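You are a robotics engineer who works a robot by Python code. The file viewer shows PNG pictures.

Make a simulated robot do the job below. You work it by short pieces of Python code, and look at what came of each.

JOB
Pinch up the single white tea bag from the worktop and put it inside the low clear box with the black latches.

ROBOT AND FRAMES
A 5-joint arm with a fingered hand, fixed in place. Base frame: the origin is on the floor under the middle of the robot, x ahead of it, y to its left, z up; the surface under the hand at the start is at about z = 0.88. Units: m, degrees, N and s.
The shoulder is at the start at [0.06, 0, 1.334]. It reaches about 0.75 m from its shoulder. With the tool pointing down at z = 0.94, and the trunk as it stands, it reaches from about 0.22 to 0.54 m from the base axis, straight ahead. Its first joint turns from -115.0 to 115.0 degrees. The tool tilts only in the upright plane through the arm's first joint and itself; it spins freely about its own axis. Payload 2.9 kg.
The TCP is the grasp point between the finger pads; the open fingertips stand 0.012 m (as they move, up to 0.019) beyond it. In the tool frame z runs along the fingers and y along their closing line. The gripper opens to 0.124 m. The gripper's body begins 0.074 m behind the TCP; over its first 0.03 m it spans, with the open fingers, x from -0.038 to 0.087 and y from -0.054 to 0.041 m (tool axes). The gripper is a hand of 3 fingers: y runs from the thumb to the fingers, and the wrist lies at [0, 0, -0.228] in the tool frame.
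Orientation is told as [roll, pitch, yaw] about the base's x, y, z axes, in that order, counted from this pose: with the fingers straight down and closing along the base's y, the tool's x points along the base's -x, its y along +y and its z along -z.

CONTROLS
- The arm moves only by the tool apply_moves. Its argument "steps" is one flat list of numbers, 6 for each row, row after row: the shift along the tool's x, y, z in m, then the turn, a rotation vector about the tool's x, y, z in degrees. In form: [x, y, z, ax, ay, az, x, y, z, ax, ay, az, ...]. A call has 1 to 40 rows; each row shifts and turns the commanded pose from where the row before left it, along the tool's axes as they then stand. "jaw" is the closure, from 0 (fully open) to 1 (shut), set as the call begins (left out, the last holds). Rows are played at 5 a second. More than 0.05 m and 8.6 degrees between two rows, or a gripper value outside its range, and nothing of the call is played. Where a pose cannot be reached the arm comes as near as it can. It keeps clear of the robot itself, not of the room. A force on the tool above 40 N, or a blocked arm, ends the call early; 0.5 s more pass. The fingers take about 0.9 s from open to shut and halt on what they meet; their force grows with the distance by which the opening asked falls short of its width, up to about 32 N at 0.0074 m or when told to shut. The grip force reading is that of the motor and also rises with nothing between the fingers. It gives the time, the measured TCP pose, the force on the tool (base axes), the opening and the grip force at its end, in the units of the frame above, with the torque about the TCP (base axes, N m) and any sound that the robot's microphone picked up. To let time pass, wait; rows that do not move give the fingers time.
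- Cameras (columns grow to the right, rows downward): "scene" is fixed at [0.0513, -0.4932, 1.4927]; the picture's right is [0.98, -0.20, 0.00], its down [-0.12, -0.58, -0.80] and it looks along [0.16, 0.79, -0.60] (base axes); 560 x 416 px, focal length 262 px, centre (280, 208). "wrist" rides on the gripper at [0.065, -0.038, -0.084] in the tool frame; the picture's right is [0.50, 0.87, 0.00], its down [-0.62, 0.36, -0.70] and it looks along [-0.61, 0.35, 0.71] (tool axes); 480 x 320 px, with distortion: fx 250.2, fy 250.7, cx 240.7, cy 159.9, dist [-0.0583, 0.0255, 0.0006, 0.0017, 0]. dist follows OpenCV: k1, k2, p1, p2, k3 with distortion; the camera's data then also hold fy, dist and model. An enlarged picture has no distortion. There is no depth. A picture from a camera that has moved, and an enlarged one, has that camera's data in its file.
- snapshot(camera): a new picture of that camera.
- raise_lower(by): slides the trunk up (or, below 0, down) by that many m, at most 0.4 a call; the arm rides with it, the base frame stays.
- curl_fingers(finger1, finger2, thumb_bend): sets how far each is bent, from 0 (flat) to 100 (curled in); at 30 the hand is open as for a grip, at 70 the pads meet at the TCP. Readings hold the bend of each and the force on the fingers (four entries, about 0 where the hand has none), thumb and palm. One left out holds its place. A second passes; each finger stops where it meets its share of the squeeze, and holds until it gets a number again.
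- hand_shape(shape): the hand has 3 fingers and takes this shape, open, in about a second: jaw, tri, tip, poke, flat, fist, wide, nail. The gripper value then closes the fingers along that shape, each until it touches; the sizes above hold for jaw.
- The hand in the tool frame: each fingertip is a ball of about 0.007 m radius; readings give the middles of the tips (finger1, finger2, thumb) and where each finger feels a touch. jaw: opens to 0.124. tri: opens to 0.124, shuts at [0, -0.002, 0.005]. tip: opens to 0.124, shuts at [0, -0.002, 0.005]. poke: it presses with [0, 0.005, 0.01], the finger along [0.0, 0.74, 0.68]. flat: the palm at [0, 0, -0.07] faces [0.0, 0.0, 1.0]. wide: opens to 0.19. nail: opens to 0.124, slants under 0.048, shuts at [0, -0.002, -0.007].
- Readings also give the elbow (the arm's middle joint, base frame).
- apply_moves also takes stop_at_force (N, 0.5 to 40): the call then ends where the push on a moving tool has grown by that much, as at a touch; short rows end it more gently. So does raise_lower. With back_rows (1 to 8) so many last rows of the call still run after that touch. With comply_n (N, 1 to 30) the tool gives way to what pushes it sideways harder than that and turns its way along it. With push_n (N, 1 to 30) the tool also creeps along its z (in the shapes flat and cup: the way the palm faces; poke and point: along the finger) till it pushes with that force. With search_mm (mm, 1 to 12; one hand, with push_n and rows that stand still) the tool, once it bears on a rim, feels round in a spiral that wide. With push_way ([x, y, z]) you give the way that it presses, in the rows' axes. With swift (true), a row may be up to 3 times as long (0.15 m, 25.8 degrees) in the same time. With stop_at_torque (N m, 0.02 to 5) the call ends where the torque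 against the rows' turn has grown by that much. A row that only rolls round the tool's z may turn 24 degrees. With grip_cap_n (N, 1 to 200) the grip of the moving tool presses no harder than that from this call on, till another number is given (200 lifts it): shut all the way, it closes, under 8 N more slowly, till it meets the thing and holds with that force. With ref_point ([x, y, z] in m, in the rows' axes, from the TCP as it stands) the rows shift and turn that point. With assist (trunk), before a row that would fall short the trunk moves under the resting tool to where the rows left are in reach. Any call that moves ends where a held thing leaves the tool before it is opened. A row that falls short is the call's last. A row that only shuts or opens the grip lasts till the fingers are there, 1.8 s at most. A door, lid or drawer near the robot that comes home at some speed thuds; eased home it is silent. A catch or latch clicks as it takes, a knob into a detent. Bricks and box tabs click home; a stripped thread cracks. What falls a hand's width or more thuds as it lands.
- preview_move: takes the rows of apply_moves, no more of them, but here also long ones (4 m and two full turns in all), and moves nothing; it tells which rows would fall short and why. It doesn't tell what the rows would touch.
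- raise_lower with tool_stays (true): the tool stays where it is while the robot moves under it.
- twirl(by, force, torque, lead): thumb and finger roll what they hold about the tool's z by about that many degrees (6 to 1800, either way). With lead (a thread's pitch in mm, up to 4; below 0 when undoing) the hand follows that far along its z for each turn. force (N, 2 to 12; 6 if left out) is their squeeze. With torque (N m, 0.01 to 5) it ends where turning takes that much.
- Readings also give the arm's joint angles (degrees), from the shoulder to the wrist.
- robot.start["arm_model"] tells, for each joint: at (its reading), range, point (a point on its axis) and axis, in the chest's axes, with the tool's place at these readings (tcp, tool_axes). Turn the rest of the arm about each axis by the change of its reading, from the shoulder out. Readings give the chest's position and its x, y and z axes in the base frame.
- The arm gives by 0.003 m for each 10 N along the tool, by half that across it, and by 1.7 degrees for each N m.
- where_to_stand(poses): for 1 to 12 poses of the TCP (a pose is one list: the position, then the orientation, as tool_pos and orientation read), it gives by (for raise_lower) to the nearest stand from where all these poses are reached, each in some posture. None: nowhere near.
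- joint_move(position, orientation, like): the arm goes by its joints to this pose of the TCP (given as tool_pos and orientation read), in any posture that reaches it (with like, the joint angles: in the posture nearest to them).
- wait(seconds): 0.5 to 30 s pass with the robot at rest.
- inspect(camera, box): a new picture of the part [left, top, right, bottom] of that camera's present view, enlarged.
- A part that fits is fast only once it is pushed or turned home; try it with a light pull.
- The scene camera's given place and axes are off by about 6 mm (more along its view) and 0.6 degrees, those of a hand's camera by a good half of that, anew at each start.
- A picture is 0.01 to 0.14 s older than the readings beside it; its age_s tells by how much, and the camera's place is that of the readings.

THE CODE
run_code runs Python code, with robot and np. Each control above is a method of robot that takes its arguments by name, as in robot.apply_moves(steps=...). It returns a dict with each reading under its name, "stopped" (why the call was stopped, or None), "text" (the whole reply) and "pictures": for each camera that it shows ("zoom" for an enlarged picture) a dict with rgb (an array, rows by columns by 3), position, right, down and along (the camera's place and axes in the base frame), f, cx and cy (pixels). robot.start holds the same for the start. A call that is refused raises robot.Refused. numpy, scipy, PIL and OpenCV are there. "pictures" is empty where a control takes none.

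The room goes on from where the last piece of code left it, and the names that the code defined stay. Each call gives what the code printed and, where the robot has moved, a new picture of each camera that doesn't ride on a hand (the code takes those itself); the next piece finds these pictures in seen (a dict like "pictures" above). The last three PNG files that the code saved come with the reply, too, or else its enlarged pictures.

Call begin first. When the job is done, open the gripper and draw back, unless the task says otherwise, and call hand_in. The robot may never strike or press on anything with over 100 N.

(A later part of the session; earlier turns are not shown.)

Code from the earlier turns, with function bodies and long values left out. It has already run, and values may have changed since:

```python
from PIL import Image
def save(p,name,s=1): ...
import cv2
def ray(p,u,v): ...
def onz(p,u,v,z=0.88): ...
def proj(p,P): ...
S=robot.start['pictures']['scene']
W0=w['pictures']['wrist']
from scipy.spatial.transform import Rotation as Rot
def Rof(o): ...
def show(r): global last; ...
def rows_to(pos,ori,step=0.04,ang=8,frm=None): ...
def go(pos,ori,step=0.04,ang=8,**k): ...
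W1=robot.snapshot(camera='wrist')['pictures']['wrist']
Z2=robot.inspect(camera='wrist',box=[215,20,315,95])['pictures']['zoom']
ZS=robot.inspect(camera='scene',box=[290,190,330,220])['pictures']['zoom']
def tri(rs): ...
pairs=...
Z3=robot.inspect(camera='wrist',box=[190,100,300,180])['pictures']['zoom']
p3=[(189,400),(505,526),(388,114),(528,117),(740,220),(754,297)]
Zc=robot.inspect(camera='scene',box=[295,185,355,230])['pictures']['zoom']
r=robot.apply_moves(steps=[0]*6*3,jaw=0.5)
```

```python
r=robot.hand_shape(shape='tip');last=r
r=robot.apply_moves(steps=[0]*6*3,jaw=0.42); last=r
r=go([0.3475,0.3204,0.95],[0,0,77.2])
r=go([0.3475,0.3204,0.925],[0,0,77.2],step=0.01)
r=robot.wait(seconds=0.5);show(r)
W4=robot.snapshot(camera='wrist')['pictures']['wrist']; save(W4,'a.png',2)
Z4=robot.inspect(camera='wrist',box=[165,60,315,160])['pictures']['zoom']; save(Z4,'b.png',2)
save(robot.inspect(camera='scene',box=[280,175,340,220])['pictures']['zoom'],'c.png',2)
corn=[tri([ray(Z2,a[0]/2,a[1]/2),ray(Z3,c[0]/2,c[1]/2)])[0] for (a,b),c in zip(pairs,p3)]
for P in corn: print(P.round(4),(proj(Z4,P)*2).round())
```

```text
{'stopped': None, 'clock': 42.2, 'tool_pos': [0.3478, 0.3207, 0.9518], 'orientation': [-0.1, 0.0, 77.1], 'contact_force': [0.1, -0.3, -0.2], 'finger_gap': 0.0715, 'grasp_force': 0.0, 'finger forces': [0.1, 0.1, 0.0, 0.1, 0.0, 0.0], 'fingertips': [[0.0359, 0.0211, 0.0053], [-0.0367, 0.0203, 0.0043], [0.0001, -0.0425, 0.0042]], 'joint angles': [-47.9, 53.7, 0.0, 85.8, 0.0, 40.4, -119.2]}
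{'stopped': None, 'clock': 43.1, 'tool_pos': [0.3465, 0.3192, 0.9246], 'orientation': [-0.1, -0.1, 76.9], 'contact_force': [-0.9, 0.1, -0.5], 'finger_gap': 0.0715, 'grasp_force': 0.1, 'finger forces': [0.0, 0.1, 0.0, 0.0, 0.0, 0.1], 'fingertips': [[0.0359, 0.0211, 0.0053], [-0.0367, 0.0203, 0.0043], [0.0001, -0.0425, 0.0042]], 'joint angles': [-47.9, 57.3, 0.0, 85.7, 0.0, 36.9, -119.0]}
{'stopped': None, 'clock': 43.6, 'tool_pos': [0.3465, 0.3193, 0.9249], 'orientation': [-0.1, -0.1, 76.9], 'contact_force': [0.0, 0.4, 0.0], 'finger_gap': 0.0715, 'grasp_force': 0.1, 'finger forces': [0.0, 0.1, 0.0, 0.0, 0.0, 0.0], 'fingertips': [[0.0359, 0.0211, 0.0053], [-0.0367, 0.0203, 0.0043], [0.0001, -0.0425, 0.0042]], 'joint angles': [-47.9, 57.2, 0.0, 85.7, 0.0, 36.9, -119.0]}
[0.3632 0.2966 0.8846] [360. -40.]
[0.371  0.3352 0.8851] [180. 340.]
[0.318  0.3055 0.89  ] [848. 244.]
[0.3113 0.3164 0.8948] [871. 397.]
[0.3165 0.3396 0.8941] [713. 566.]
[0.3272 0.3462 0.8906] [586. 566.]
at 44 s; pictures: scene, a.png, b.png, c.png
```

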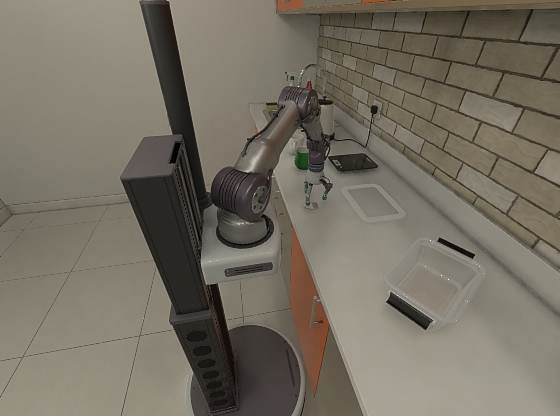

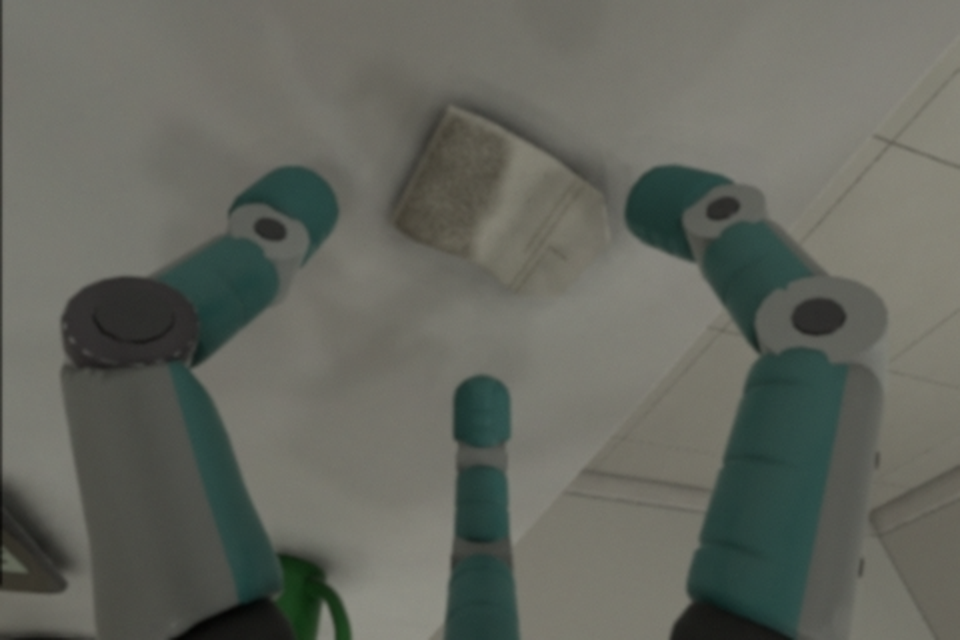

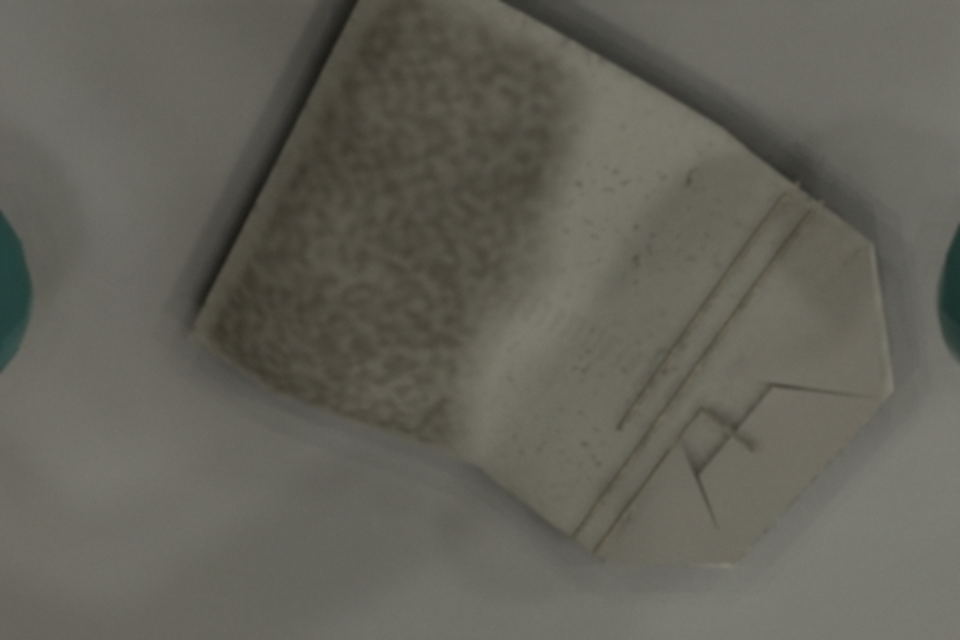

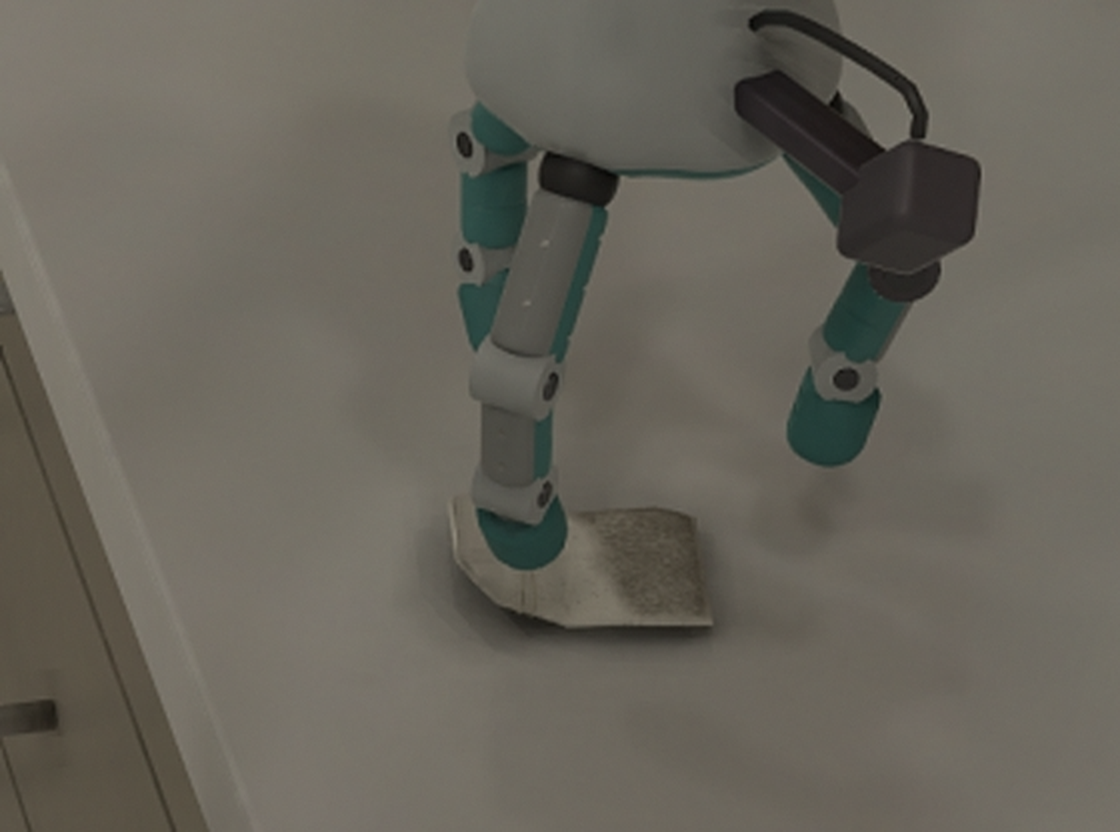

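```python
r=go([0.347,0.3204,0.902],[0,0,77.2],step=0.008)
r=go([0.347,0.3204,0.8925],[0,0,77.2],step=0.0015,stop_at_force=3)
r=robot.wait(seconds=0.5);show(r)
W5=robot.snapshot(camera='wrist')['pictures']['wrist']; save(W5,'a.png',2)
Z5=robot.inspect(camera='wrist',box=[135,70,345,210])['pictures']['zoom']; save(Z5,'b.png',2)
save(robot.inspect(camera='scene',box=[285,182,340,222])['pictures']['zoom'],'c.png',2)
```

```text
{'stopped': None, 'clock': 44.6, 'tool_pos': [0.3481, 0.3222, 0.902], 'orientation': [0.1, 0.1, 77.3], 'contact_force': [0.5, 1.4, -0.4], 'finger_gap': 0.0715, 'grasp_force': 0.0, 'finger forces': [0.1, 0.0, 0.0, 0.0, 0.0, 0.1], 'fingertips': [[0.0359, 0.0211, 0.0053], [-0.0367, 0.0203, 0.0043], [0.0001, -0.0425, 0.0042]], 'joint angles': [-48.0, 61.0, 0.0, 84.0, 0.0, 35.0, -119.4]}
{'stopped': None, 'clock': 46.5, 'tool_pos': [0.3472, 0.3205, 0.8918], 'orientation': [0.0, 0.0, 77.3], 'contact_force': [0.3, -1.2, 1.8], 'finger_gap': 0.0715, 'grasp_force': 0.0, 'finger forces': [0.9, 1.1, 0.1, 0.0, 0.1, 0.0], 'fingertips': [[0.0365, 0.0212, 0.0056], [-0.0367, 0.0203, 0.0043], [0.0001, -0.0425, 0.0042]], 'joint angles': [-47.9, 62.2, 0.0, 84.3, 0.0, 33.4, -119.5]}
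{'stopped': None, 'clock': 47.0, 'tool_pos': [0.3468, 0.3206, 0.8918], 'orientation': [0.0, 0.0, 77.3], 'contact_force': [0.9, 0.1, 2.1], 'finger_gap': 0.0715, 'grasp_force': 0.1, 'finger forces': [0.8, 1.1, 0.1, 0.0, 0.1, 0.0], 'fingertips': [[0.0365, 0.0212, 0.0056], [-0.0367, 0.0203, 0.0043], [0.0001, -0.0425, 0.0042]], 'joint angles': [-47.9, 62.1, 0.0, 84.5, 0.0, 33.3, -119.4]}
at 47 s; pictures: scene, a.png, b.png, c.png
```

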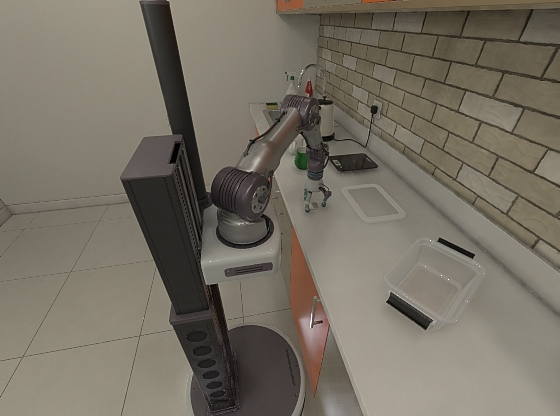

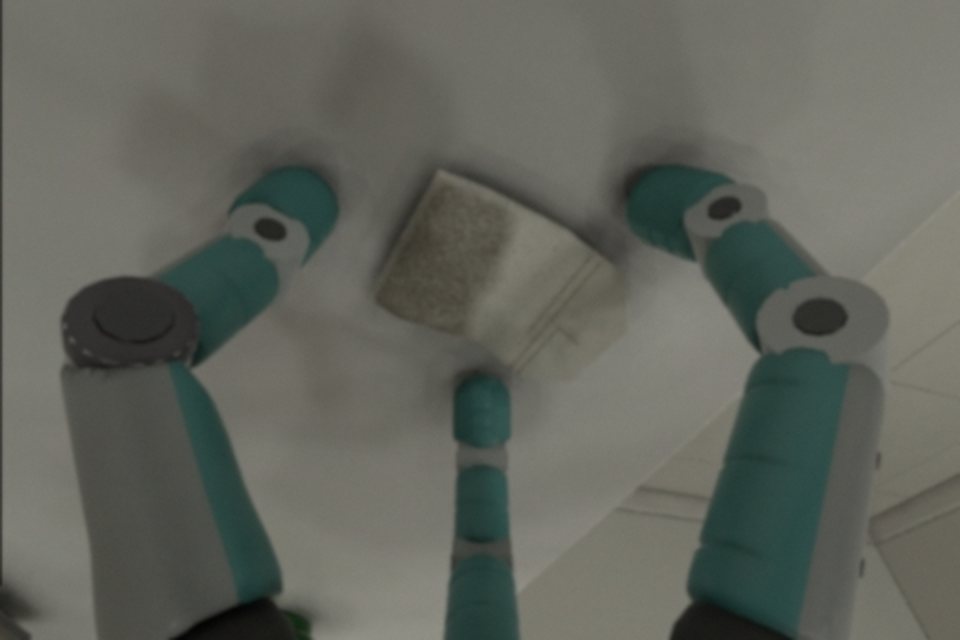

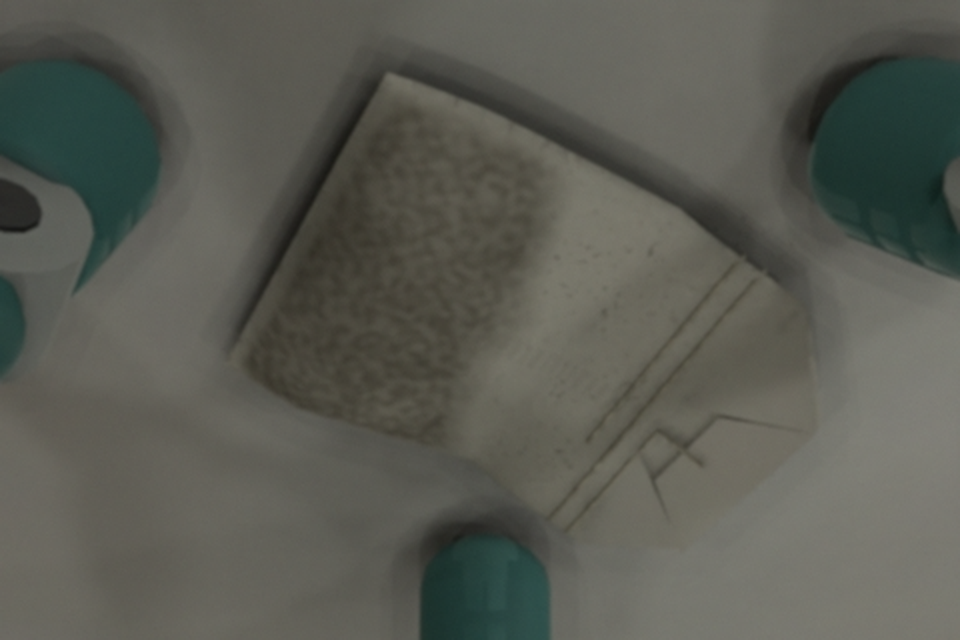

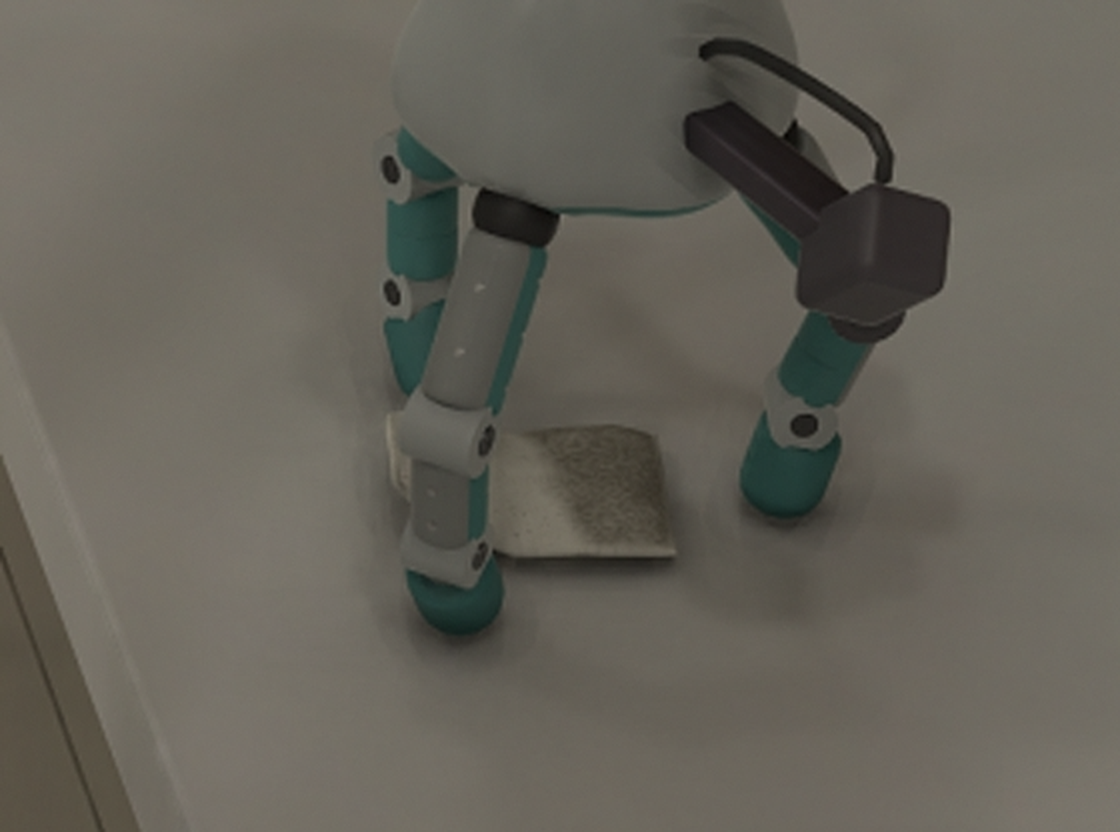

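```python
def look(box=[135,70,345,210],sbox=[285,182,340,222]):
    save(robot.inspect(camera='wrist',box=box)['pictures']['zoom'],'b.png',2)
    save(robot.inspect(camera='scene',box=sbox)['pictures']['zoom'],'c.png',2)
r=robot.apply_moves(steps=[0,0,-0.0005,0,0,0]+[0]*12,grip_cap_n=4);show(r)
for j in [0.56,0.64,0.72]:
    r=robot.apply_moves(steps=[0]*6*3,jaw=j,grip_cap_n=4);show(r)
look()
```

```text
{'stopped': None, 'clock': 47.6, 'tool_pos': [0.347, 0.3208, 0.8921], 'orientation': [0.0, 0.1, 77.3], 'contact_force': [-0.2, 0.2, 0.0], 'finger_gap': 0.0723, 'grasp_force': 0.0, 'finger forces': [0.1, 0.0, 0.1, 0.0, 0.0, 0.0], 'fingertips': [[0.0365, 0.0212, 0.0056], [-0.0367, 0.0203, 0.0043], [0.0001, -0.0425, 0.0042]], 'joint angles': [-47.9, 62.0, 0.0, 84.5, 0.0, 33.4, -119.5]}
{'stopped': None, 'clock': 49.0, 'tool_pos': [0.3471, 0.3207, 0.8922], 'orientation': [0.0, 0.0, 77.3], 'contact_force': [0.2, 0.1, -0.1], 'finger_gap': 0.0549, 'grasp_force': 0.0, 'finger forces': [0.0, 0.0, 0.1, 0.0, 0.0, 0.0], 'fingertips': [[0.0299, 0.0173, 0.0053], [-0.0303, 0.0177, 0.0052], [0.0002, -0.0343, 0.0048]], 'joint angles': [-47.9, 62.0, 0.0, 84.5, 0.0, 33.4, -119.5]}
{'stopped': None, 'clock': 50.2, 'tool_pos': [0.3471, 0.3207, 0.8923], 'orientation': [0.0, 0.0, 77.3], 'contact_force': [0.7, -0.2, -0.1], 'finger_gap': 0.0439, 'grasp_force': 0.0, 'finger forces': [0.1, 0.1, 0.0, 0.0, 0.0, 0.1], 'fingertips': [[0.0248, 0.0137, 0.0044], [-0.0243, 0.0143, 0.0051], [0.0001, -0.0293, 0.0049]], 'joint angles': [-47.9, 62.0, 0.0, 84.5, 0.0, 33.4, -119.5]}
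{'stopped': None, 'clock': 51.3, 'tool_pos': [0.3476, 0.3197, 0.8922], 'orientation': [0.0, 0.0, 77.3], 'contact_force': [0.2, 0.3, 0.4], 'finger_gap': 0.0312, 'grasp_force': 2.2, 'finger forces': [0.0, 0.1, 0.0, 0.0, 0.0, 0.0], 'fingertips': [[0.0153, 0.0089, 0.0028], [-0.0158, 0.0097, 0.0037], [0.0004, -0.0187, 0.0038]], 'joint angles': [-47.9, 62.0, 0.0, 84.5, 0.0, 33.4, -119.5]}
at 52 s; pictures: scene, b.png, c.png
```

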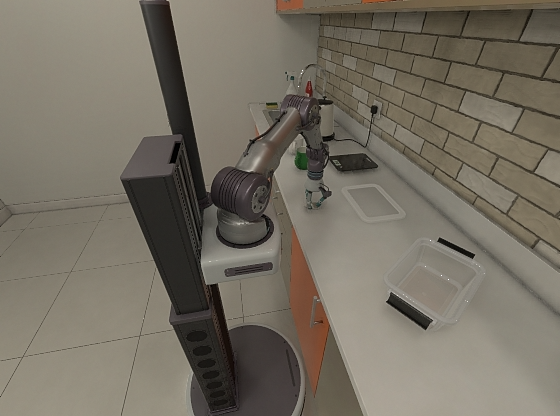

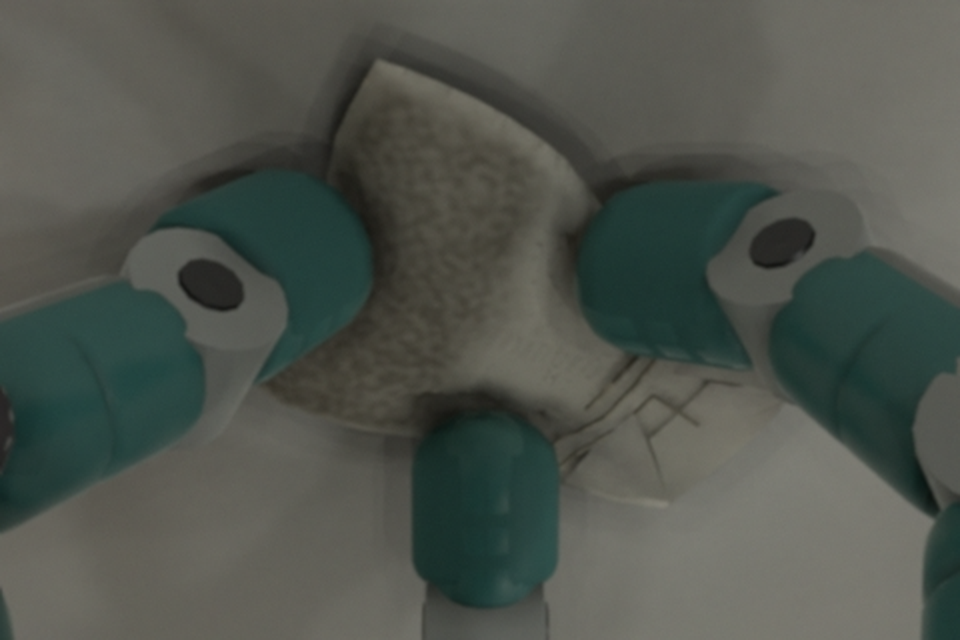

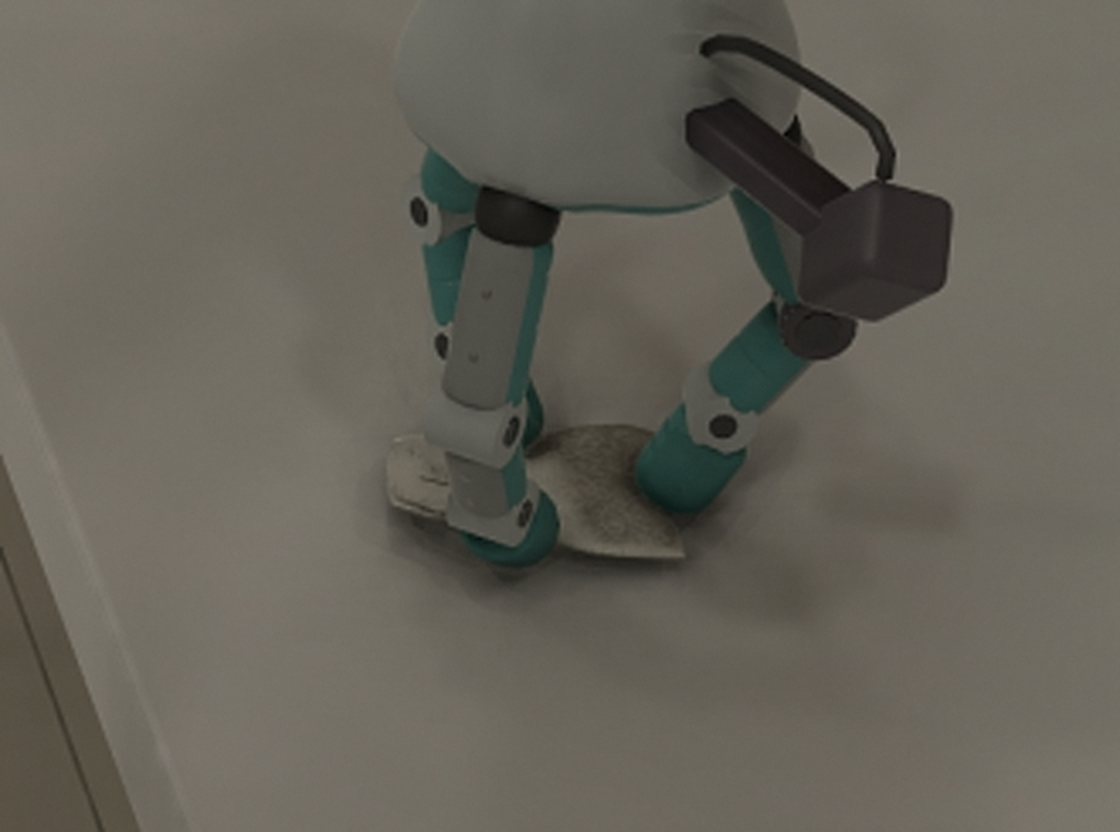

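```python
for j in [0.82,1.0]:
    r=robot.apply_moves(steps=[0]*6*4,jaw=j,grip_cap_n=4);show(r)
look()
```

```text
{'stopped': None, 'clock': 52.9, 'tool_pos': [0.3476, 0.3197, 0.8923], 'orientation': [0.0, 0.0, 77.3], 'contact_force': [0.1, 0.2, 0.5], 'finger_gap': 0.0212, 'grasp_force': 2.3, 'finger forces': [0.0, 0.1, 0.0, 0.0, 0.0, 0.0], 'fingertips': [[0.009, 0.0063, 0.0031], [-0.0107, 0.0059, 0.003], [-0.0007, -0.0147, 0.0045]], 'joint angles': [-47.9, 62.0, 0.0, 84.5, 0.0, 33.4, -119.5]}
{'stopped': None, 'clock': 53.9, 'tool_pos': [0.3475, 0.3197, 0.8924], 'orientation': [0.0, 0.0, 77.3], 'contact_force': [-0.9, -0.5, 1.4], 'finger_gap': 0.0169, 'grasp_force': 4.2, 'finger forces': [0.0, 0.0, 0.0, 0.0, 0.0, 0.0], 'fingertips': [[0.0083, 0.0045, 0.0029], [-0.0077, 0.0052, 0.0023], [0.0, -0.0134, 0.0039]], 'joint angles': [-47.9, 62.0, 0.0, 84.4, 0.0, 33.4, -119.5]}
at 54 s; pictures: scene, b.png, c.png
```

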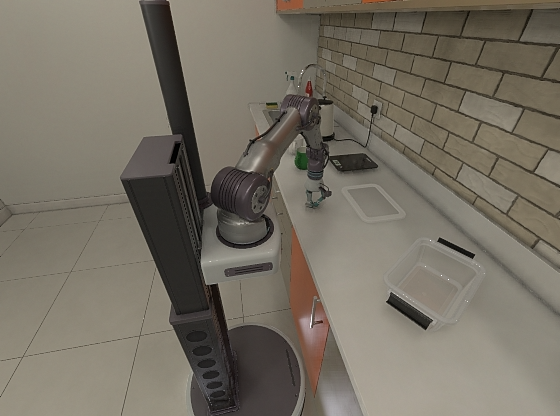

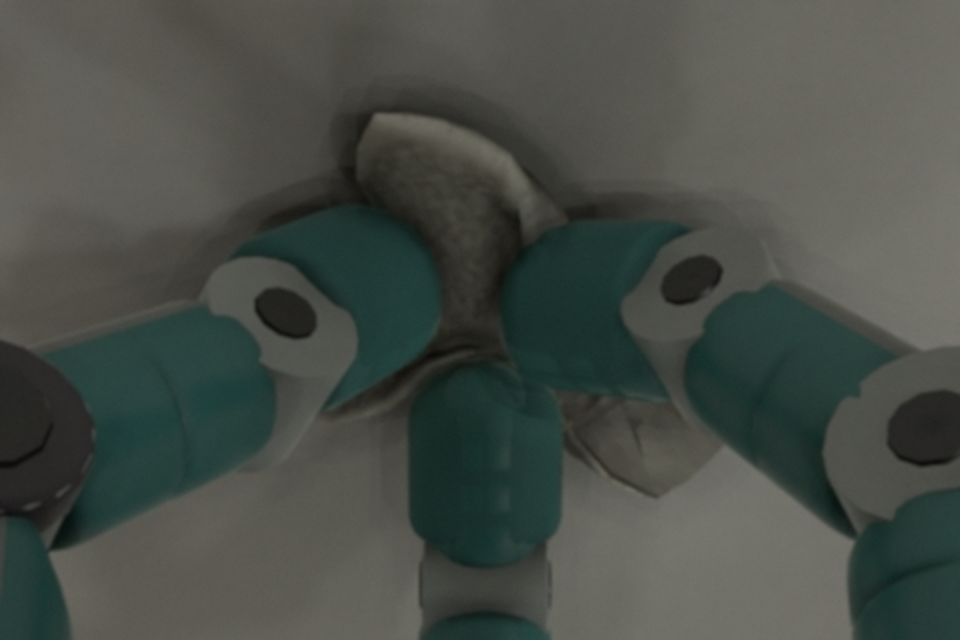

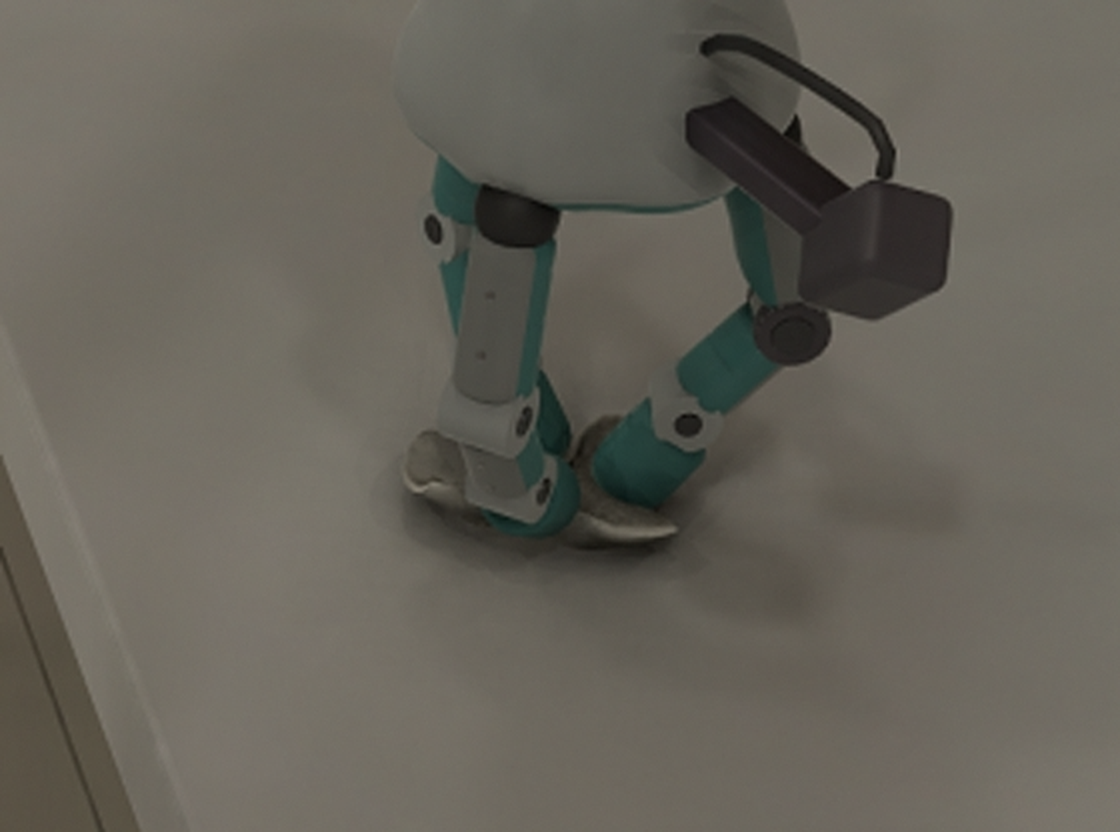

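```python
r=robot.apply_moves(steps=[0,0,-0.002,0,0,0]*5+[0,0,-0.004,0,0,0]*5);show(r)
r=robot.wait(seconds=1.0);show(r)
look(sbox=[285,178,340,218])
```

```text
{'stopped': None, 'clock': 56.4, 'tool_pos': [0.3454, 0.3208, 0.9234], 'orientation': [0.0, 0.1, 77.3], 'contact_force': [-0.5, -0.1, 0.2], 'finger_gap': 0.0101, 'grasp_force': 4.3, 'finger forces': [0.0, 0.0, 0.0, 0.0, 0.0, 0.0], 'fingertips': [[0.0056, 0.0031, 0.0038], [-0.0054, 0.0031, 0.0022], [0.0002, -0.0079, 0.0029]], 'joint angles': [-48.0, 57.6, 0.0, 85.8, 0.0, 36.5, -119.4]}
{'stopped': None, 'clock': 57.4, 'tool_pos': [0.3457, 0.3208, 0.9238], 'orientation': [0.0, 0.0, 77.3], 'contact_force': [-0.2, -0.1, 0.2], 'finger_gap': 0.0101, 'grasp_force': 4.0, 'finger forces': [0.0, 0.0, 0.0, 0.0, 0.0, 0.1], 'fingertips': [[0.0056, 0.0031, 0.0038], [-0.0054, 0.0031, 0.0022], [0.0002, -0.0079, 0.0029]], 'joint angles': [-47.9, 57.5, 0.0, 85.8, 0.0, 36.6, -119.4]}
at 57 s; pictures: scene, b.png, c.png
```

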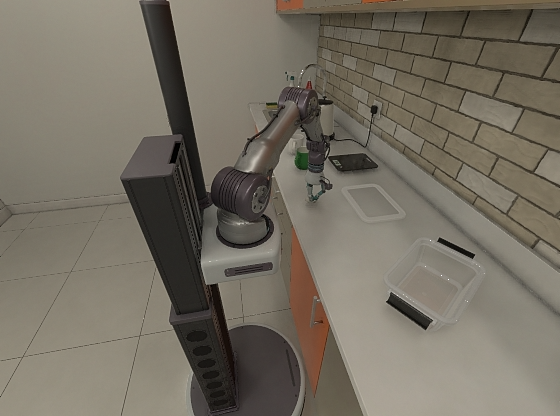

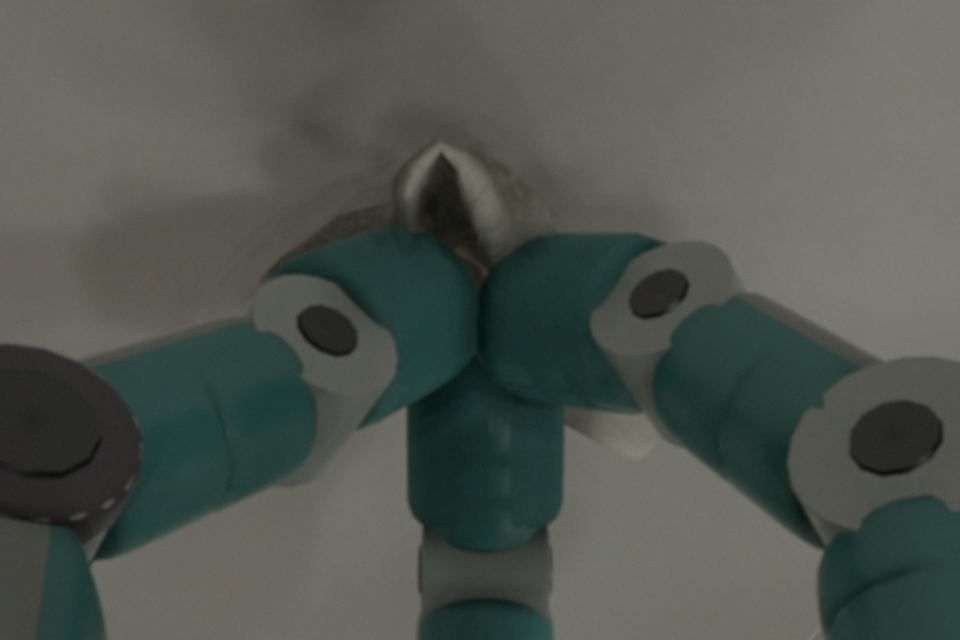

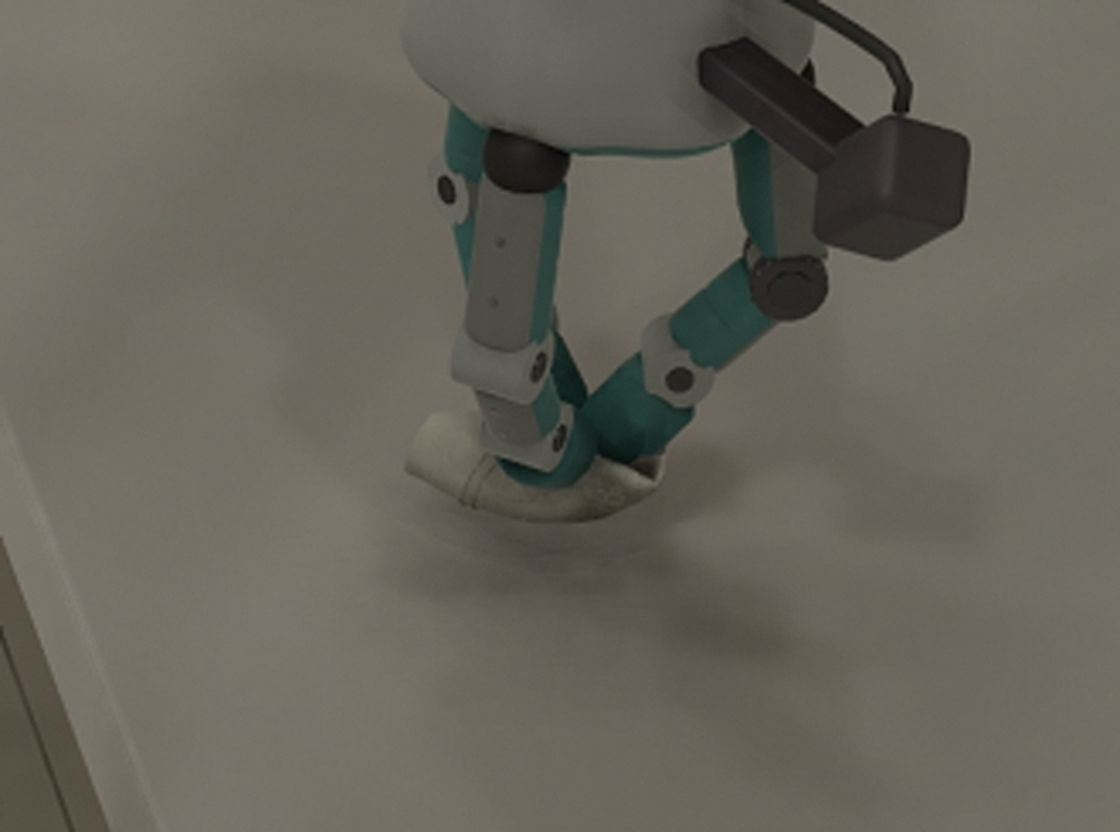

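```python
rim=[]
for a,b in [((256,115),(538,236)),((443,102),(592,60)),((462,318),(857,100)),((319,322),(758,262))]:
    P,e=tri([ray(W0,a[0]/2,a[1]/2),ray(W1,b[0]/2,b[1]/2)]);rim.append(P);print(P.round(3),e,proj(S,P).round())
print(np.mean(rim,0))
for a,b in [((284,64),(506,187)),((406,60),(527,84))]:
    P,e=tri([ray(W0,a[0]/2,a[1]/2),ray(W1,b[0]/2,b[1]/2)]);print('latch',P.round(3),e)
P,e=tri([ray(W0,345/2,265/2),ray(W1,722/2,205/2)]);print('bottom',P.round(3),e)
r=robot.wait(seconds=2.0);show(r)
look(sbox=[285,178,340,218])
```

```text
[ 0.466 -0.264  0.976] [0.004, 0.004] [450. 318.]
[ 0.403 -0.135  0.93 ] [0.0051, 0.0051] [386. 286.]
[ 0.578 -0.016  0.969] [0.0032, 0.0032] [422. 235.]
[ 0.673 -0.15   0.962] [0.0011, 0.0011] [486. 266.]
[ 0.52996775 -0.14131066  0.95893955]
latch [ 0.428 -0.26   0.944] [0.0002, 0.0002]
latch [ 0.374 -0.177  0.957] [0.0003, 0.0003]
bottom [ 0.639 -0.145  0.894] [0.0001, 0.0001]
{'stopped': None, 'clock': 59.4, 'tool_pos': [0.3457, 0.3208, 0.9238], 'orientation': [0.0, 0.1, 77.3], 'contact_force': [-0.5, 0.6, -0.5], 'finger_gap': 0.0101, 'grasp_force': 3.8, 'finger forces': [0.1, 0.1, 0.0, 0.1, 0.0, 0.1], 'fingertips': [[0.0056, 0.0031, 0.0038], [-0.0054, 0.0031, 0.0022], [0.0002, -0.0079, 0.0029]], 'joint angles': [-47.9, 57.5, 0.0, 85.8, 0.0, 36.6, -119.4]}
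at 59 s; pictures: scene, b.png, c.png
```

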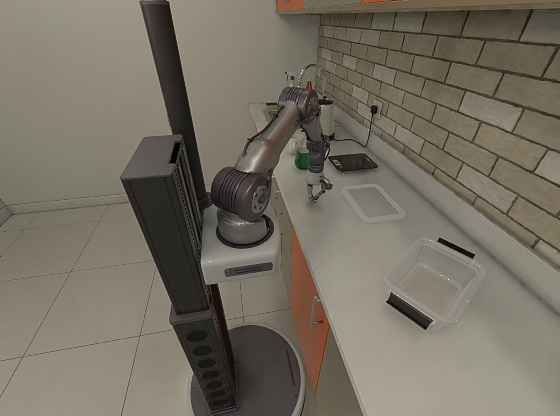

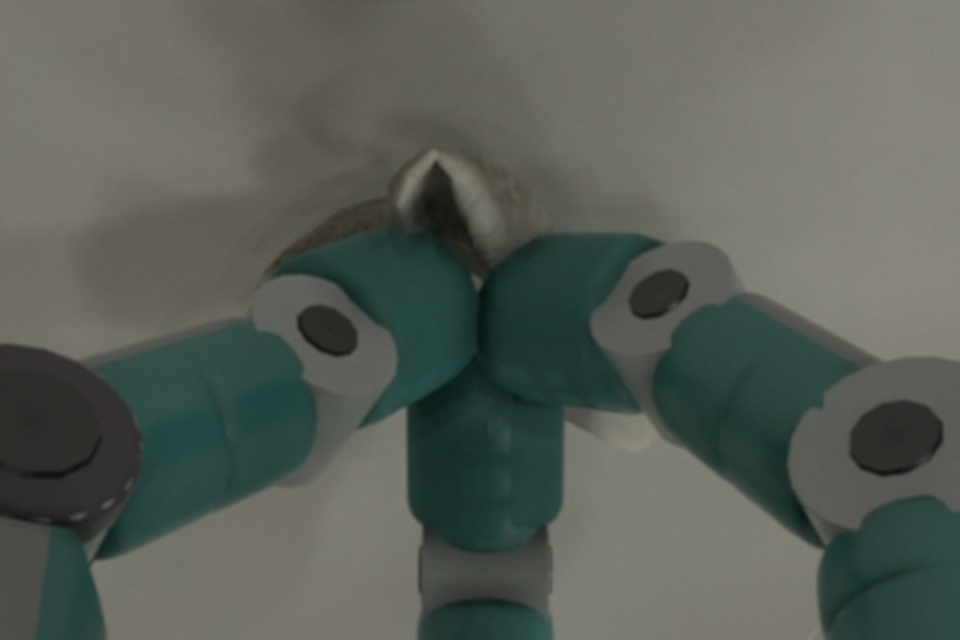

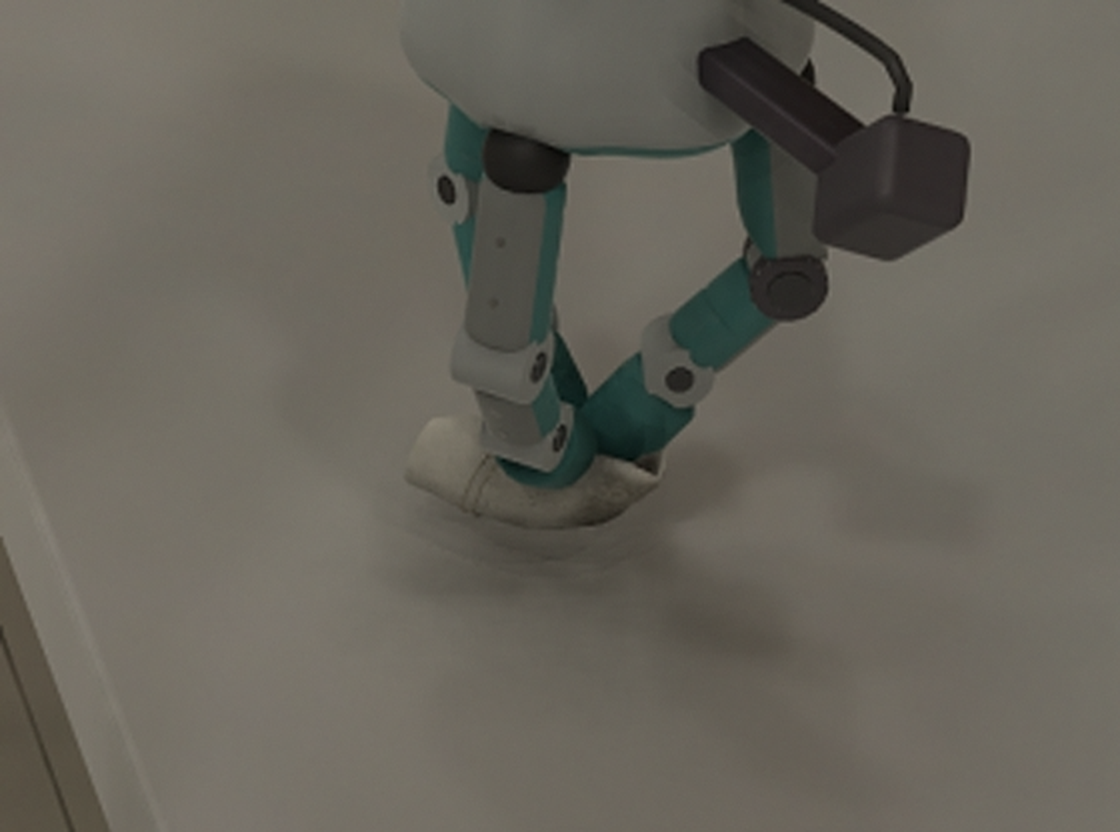

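```python
r=robot.apply_moves(steps=[0,0,0.003,0,0,0]*2);show(r)
ims=[]
for i in range(4):
    r=robot.wait(seconds=1.5);show(r)
    a=robot.inspect(camera='scene',box=[297,188,331,213])['pictures']['zoom']['rgb']
    b=robot.inspect(camera='wrist',box=[180,85,300,190])['pictures']['zoom']['rgb']
    ims.append(np.vstack([cv2.resize(np.asarray(a),(420,312)),cv2.resize(np.asarray(b),(420,280))]))
Image.fromarray(np.hstack(ims).astype('uint8')).save('a.png')
```

```text
{'stopped': None, 'clock': 60.0, 'tool_pos': [0.3469, 0.3195, 0.9168], 'orientation': [0.0, 0.0, 77.3], 'contact_force': [0.3, -0.4, -0.1], 'finger_gap': 0.0101, 'grasp_force': 4.3, 'finger forces': [0.1, 0.1, 0.1, 0.1, 0.0, 0.0], 'fingertips': [[0.0056, 0.0031, 0.0038], [-0.0054, 0.0031, 0.0022], [0.0002, -0.0079, 0.0029]], 'joint angles': [-48.0, 58.3, 0.0, 85.7, 0.0, 35.8, -119.4]}
{'stopped': None, 'clock': 61.5, 'tool_pos': [0.3468, 0.3194, 0.9169], 'orientation': [0.0, 0.0, 77.3], 'contact_force': [-0.3, 0.2, 0.0], 'finger_gap': 0.0101, 'grasp_force': 4.2, 'finger forces': [0.0, 0.1, 0.0, 0.0, 0.0, 0.0], 'fingertips': [[0.0056, 0.0031, 0.0038], [-0.0054, 0.0031, 0.0022], [0.0002, -0.0079, 0.0029]], 'joint angles': [-48.0, 58.3, 0.0, 85.7, 0.0, 35.8, -119.4]}
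{'stopped': None, 'clock': 63.1, 'tool_pos': [0.3467, 0.3194, 0.9169], 'orientation': [0.0, 0.0, 77.3], 'contact_force': [-0.5, 0.0, 0.1], 'finger_gap': 0.0101, 'grasp_force': 3.9, 'finger forces': [0.0, 0.0, 0.0, 0.0, 0.1, 0.0], 'fingertips': [[0.0056, 0.0031, 0.0038], [-0.0054, 0.0031, 0.0022], [0.0002, -0.0079, 0.0029]], 'joint angles': [-48.0, 58.3, 0.0, 85.7, 0.0, 35.8, -119.4]}
{'stopped': None, 'clock': 64.7, 'tool_pos': [0.3467, 0.3194, 0.9169], 'orientation': [0.0, 0.0, 77.3], 'contact_force': [-0.3, -0.4, 0.9], 'finger_gap': 0.0101, 'grasp_force': 3.8, 'finger forces': [0.1, 0.0, 0.0, 0.0, 0.0, 0.0], 'fingertips': [[0.0056, 0.0031, 0.0038], [-0.0054, 0.0031, 0.0022], [0.0002, -0.0079, 0.0029]], 'joint angles': [-48.0, 58.3, 0.0, 85.7, 0.0, 35.8, -119.4]}
{'stopped': None, 'clock': 66.3, 'tool_pos': [0.3468, 0.3194, 0.9169], 'orientation': [0.0, 0.0, 77.3], 'contact_force': [0.2, 0.4, -0.7], 'finger_gap': 0.0101, 'grasp_force': 4.2, 'finger forces': [0.0, 0.1, 0.1, 0.0, 0.1, 0.1], 'fingertips': [[0.0056, 0.0031, 0.0038], [-0.0054, 0.0031, 0.0022], [0.0002, -0.0079, 0.0029]], 'joint angles': [-48.0, 58.3, 0.0, 85.7, 0.0, 35.8, -119.4]}
at 66 s; pictures: scene, a.png
```

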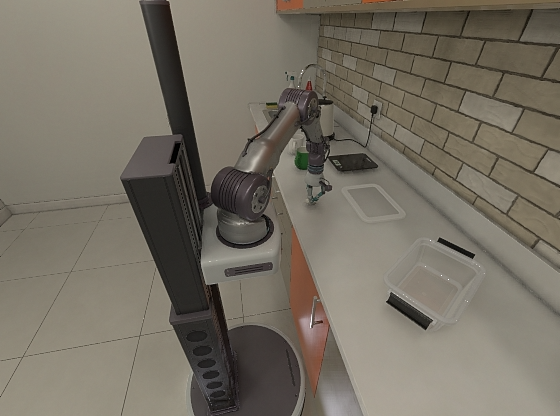

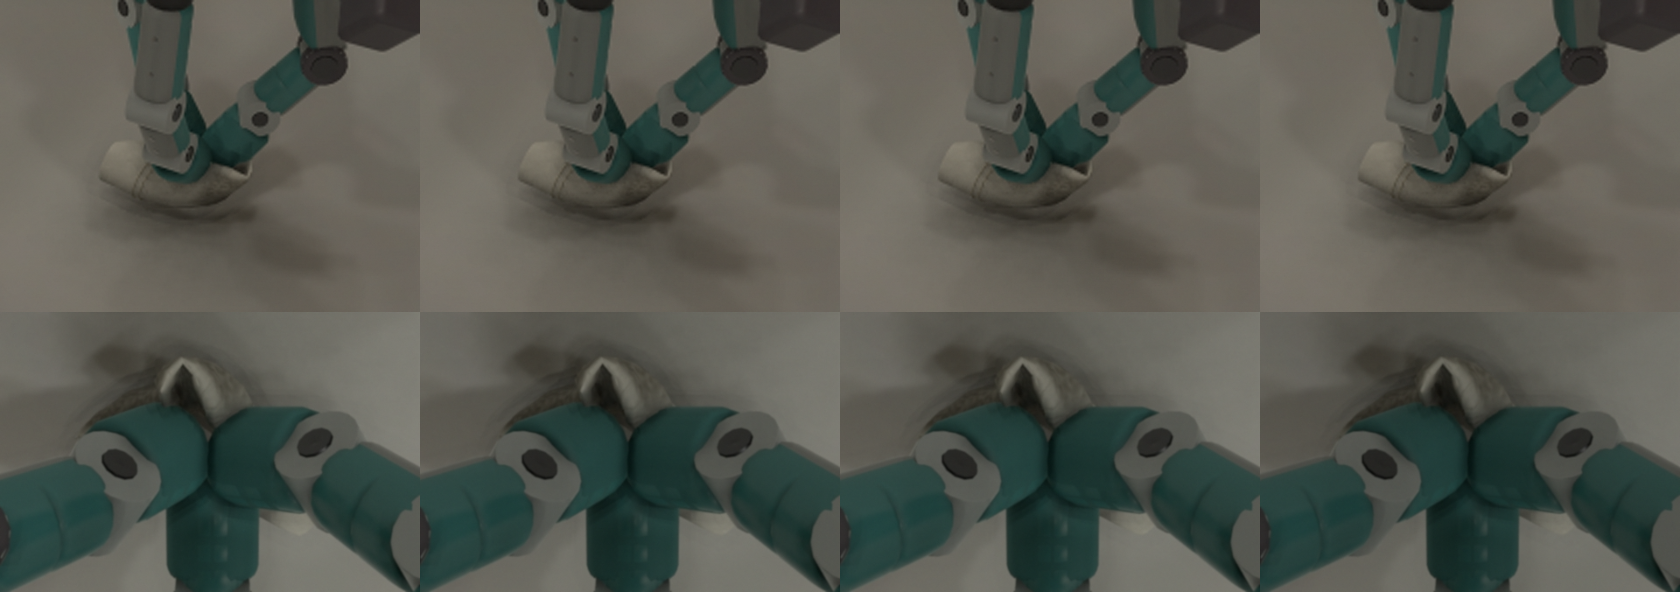

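```python
f1={'tool_pos':[0.53,-0.14,1.02],'orientation':[0,0,1]}
pv=robot.preview_move(steps=rows_to([0.53,-0.14,1.02],[0,0,1],step=0.1,ang=20)+rows_to([0.53,-0.14,0.91],[0,0,1],step=0.05,frm=f1));print(pv['text'])
def smooth_rows(pos,ori,n,frm=None):
    f=frm or last
    p0=np.array(f['tool_pos']);Ra=Rof(f['orientation']);Rb=Rof(ori);p1=np.array(pos,float)
    rv=Rot.from_matrix(Ra.T@Rb).as_rotvec()
    s=(1-np.cos(np.linspace(0,np.pi,n+1)))/2
    out=[];R=Ra
    for d in np.diff(s):
        out+=list(R.T@(p1-p0)*d)+list(np.degrees(rv)*d)
        R=R@Rot.from_rotvec(rv*d).as_matrix()
    return [float(x) for x in out]
r=robot.apply_moves(steps=smooth_rows([0.36,0.305,0.96],[0,0,75],6));show(r)
r=robot.apply_moves(steps=smooth_rows([0.47,0.07,1.025],[0,0,28],16));show(r)
save(robot.snapshot(camera='wrist')['pictures']['wrist'],'a.png',2)
save(robot.inspect(camera='scene',box=[330,150,510,335])['pictures']['zoom'],'c.png',2)
```

```text
every row is in reach
fingertips at the last pose, as now bent (base frame): [[0.525, -0.137, 0.903], [0.536, -0.137, 0.904], [0.53, -0.148, 0.903]]
{'stopped': None, 'clock': 71.1, 'tool_pos': [0.3616, 0.3066, 0.9597], 'orientation': [-0.2, -0.1, 75.2], 'contact_force': [-0.9, -0.4, 0.0], 'finger_gap': 0.0101, 'grasp_force': 3.9, 'finger forces': [0.0, 0.0, 0.0, 0.1, 0.0, 0.1], 'fingertips': [[0.0056, 0.0031, 0.0038], [-0.0054, 0.0031, 0.0022], [0.0002, -0.0079, 0.0029]], 'joint angles': [-45.3, 52.1, 0.0, 86.9, 0.0, 40.7, -119.9]}
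{'stopped': None, 'clock': 75.2, 'tool_pos': [0.4684, 0.0685, 1.0231], 'orientation': [0.1, 0.4, 28.2], 'contact_force': [-1.2, 0.0, -0.1], 'finger_gap': 0.0101, 'grasp_force': 3.9, 'finger forces': [0.1, 0.2, 0.1, 0.0, 0.0, 0.0], 'fingertips': [[0.0056, 0.0031, 0.0038], [-0.0054, 0.0031, 0.0022], [0.0002, -0.0079, 0.0029]], 'joint angles': [-9.3, 42.6, 0.0, 89.4, 0.0, 48.4, -108.8]}
at 76 s; pictures: scene, a.png, c.png
```

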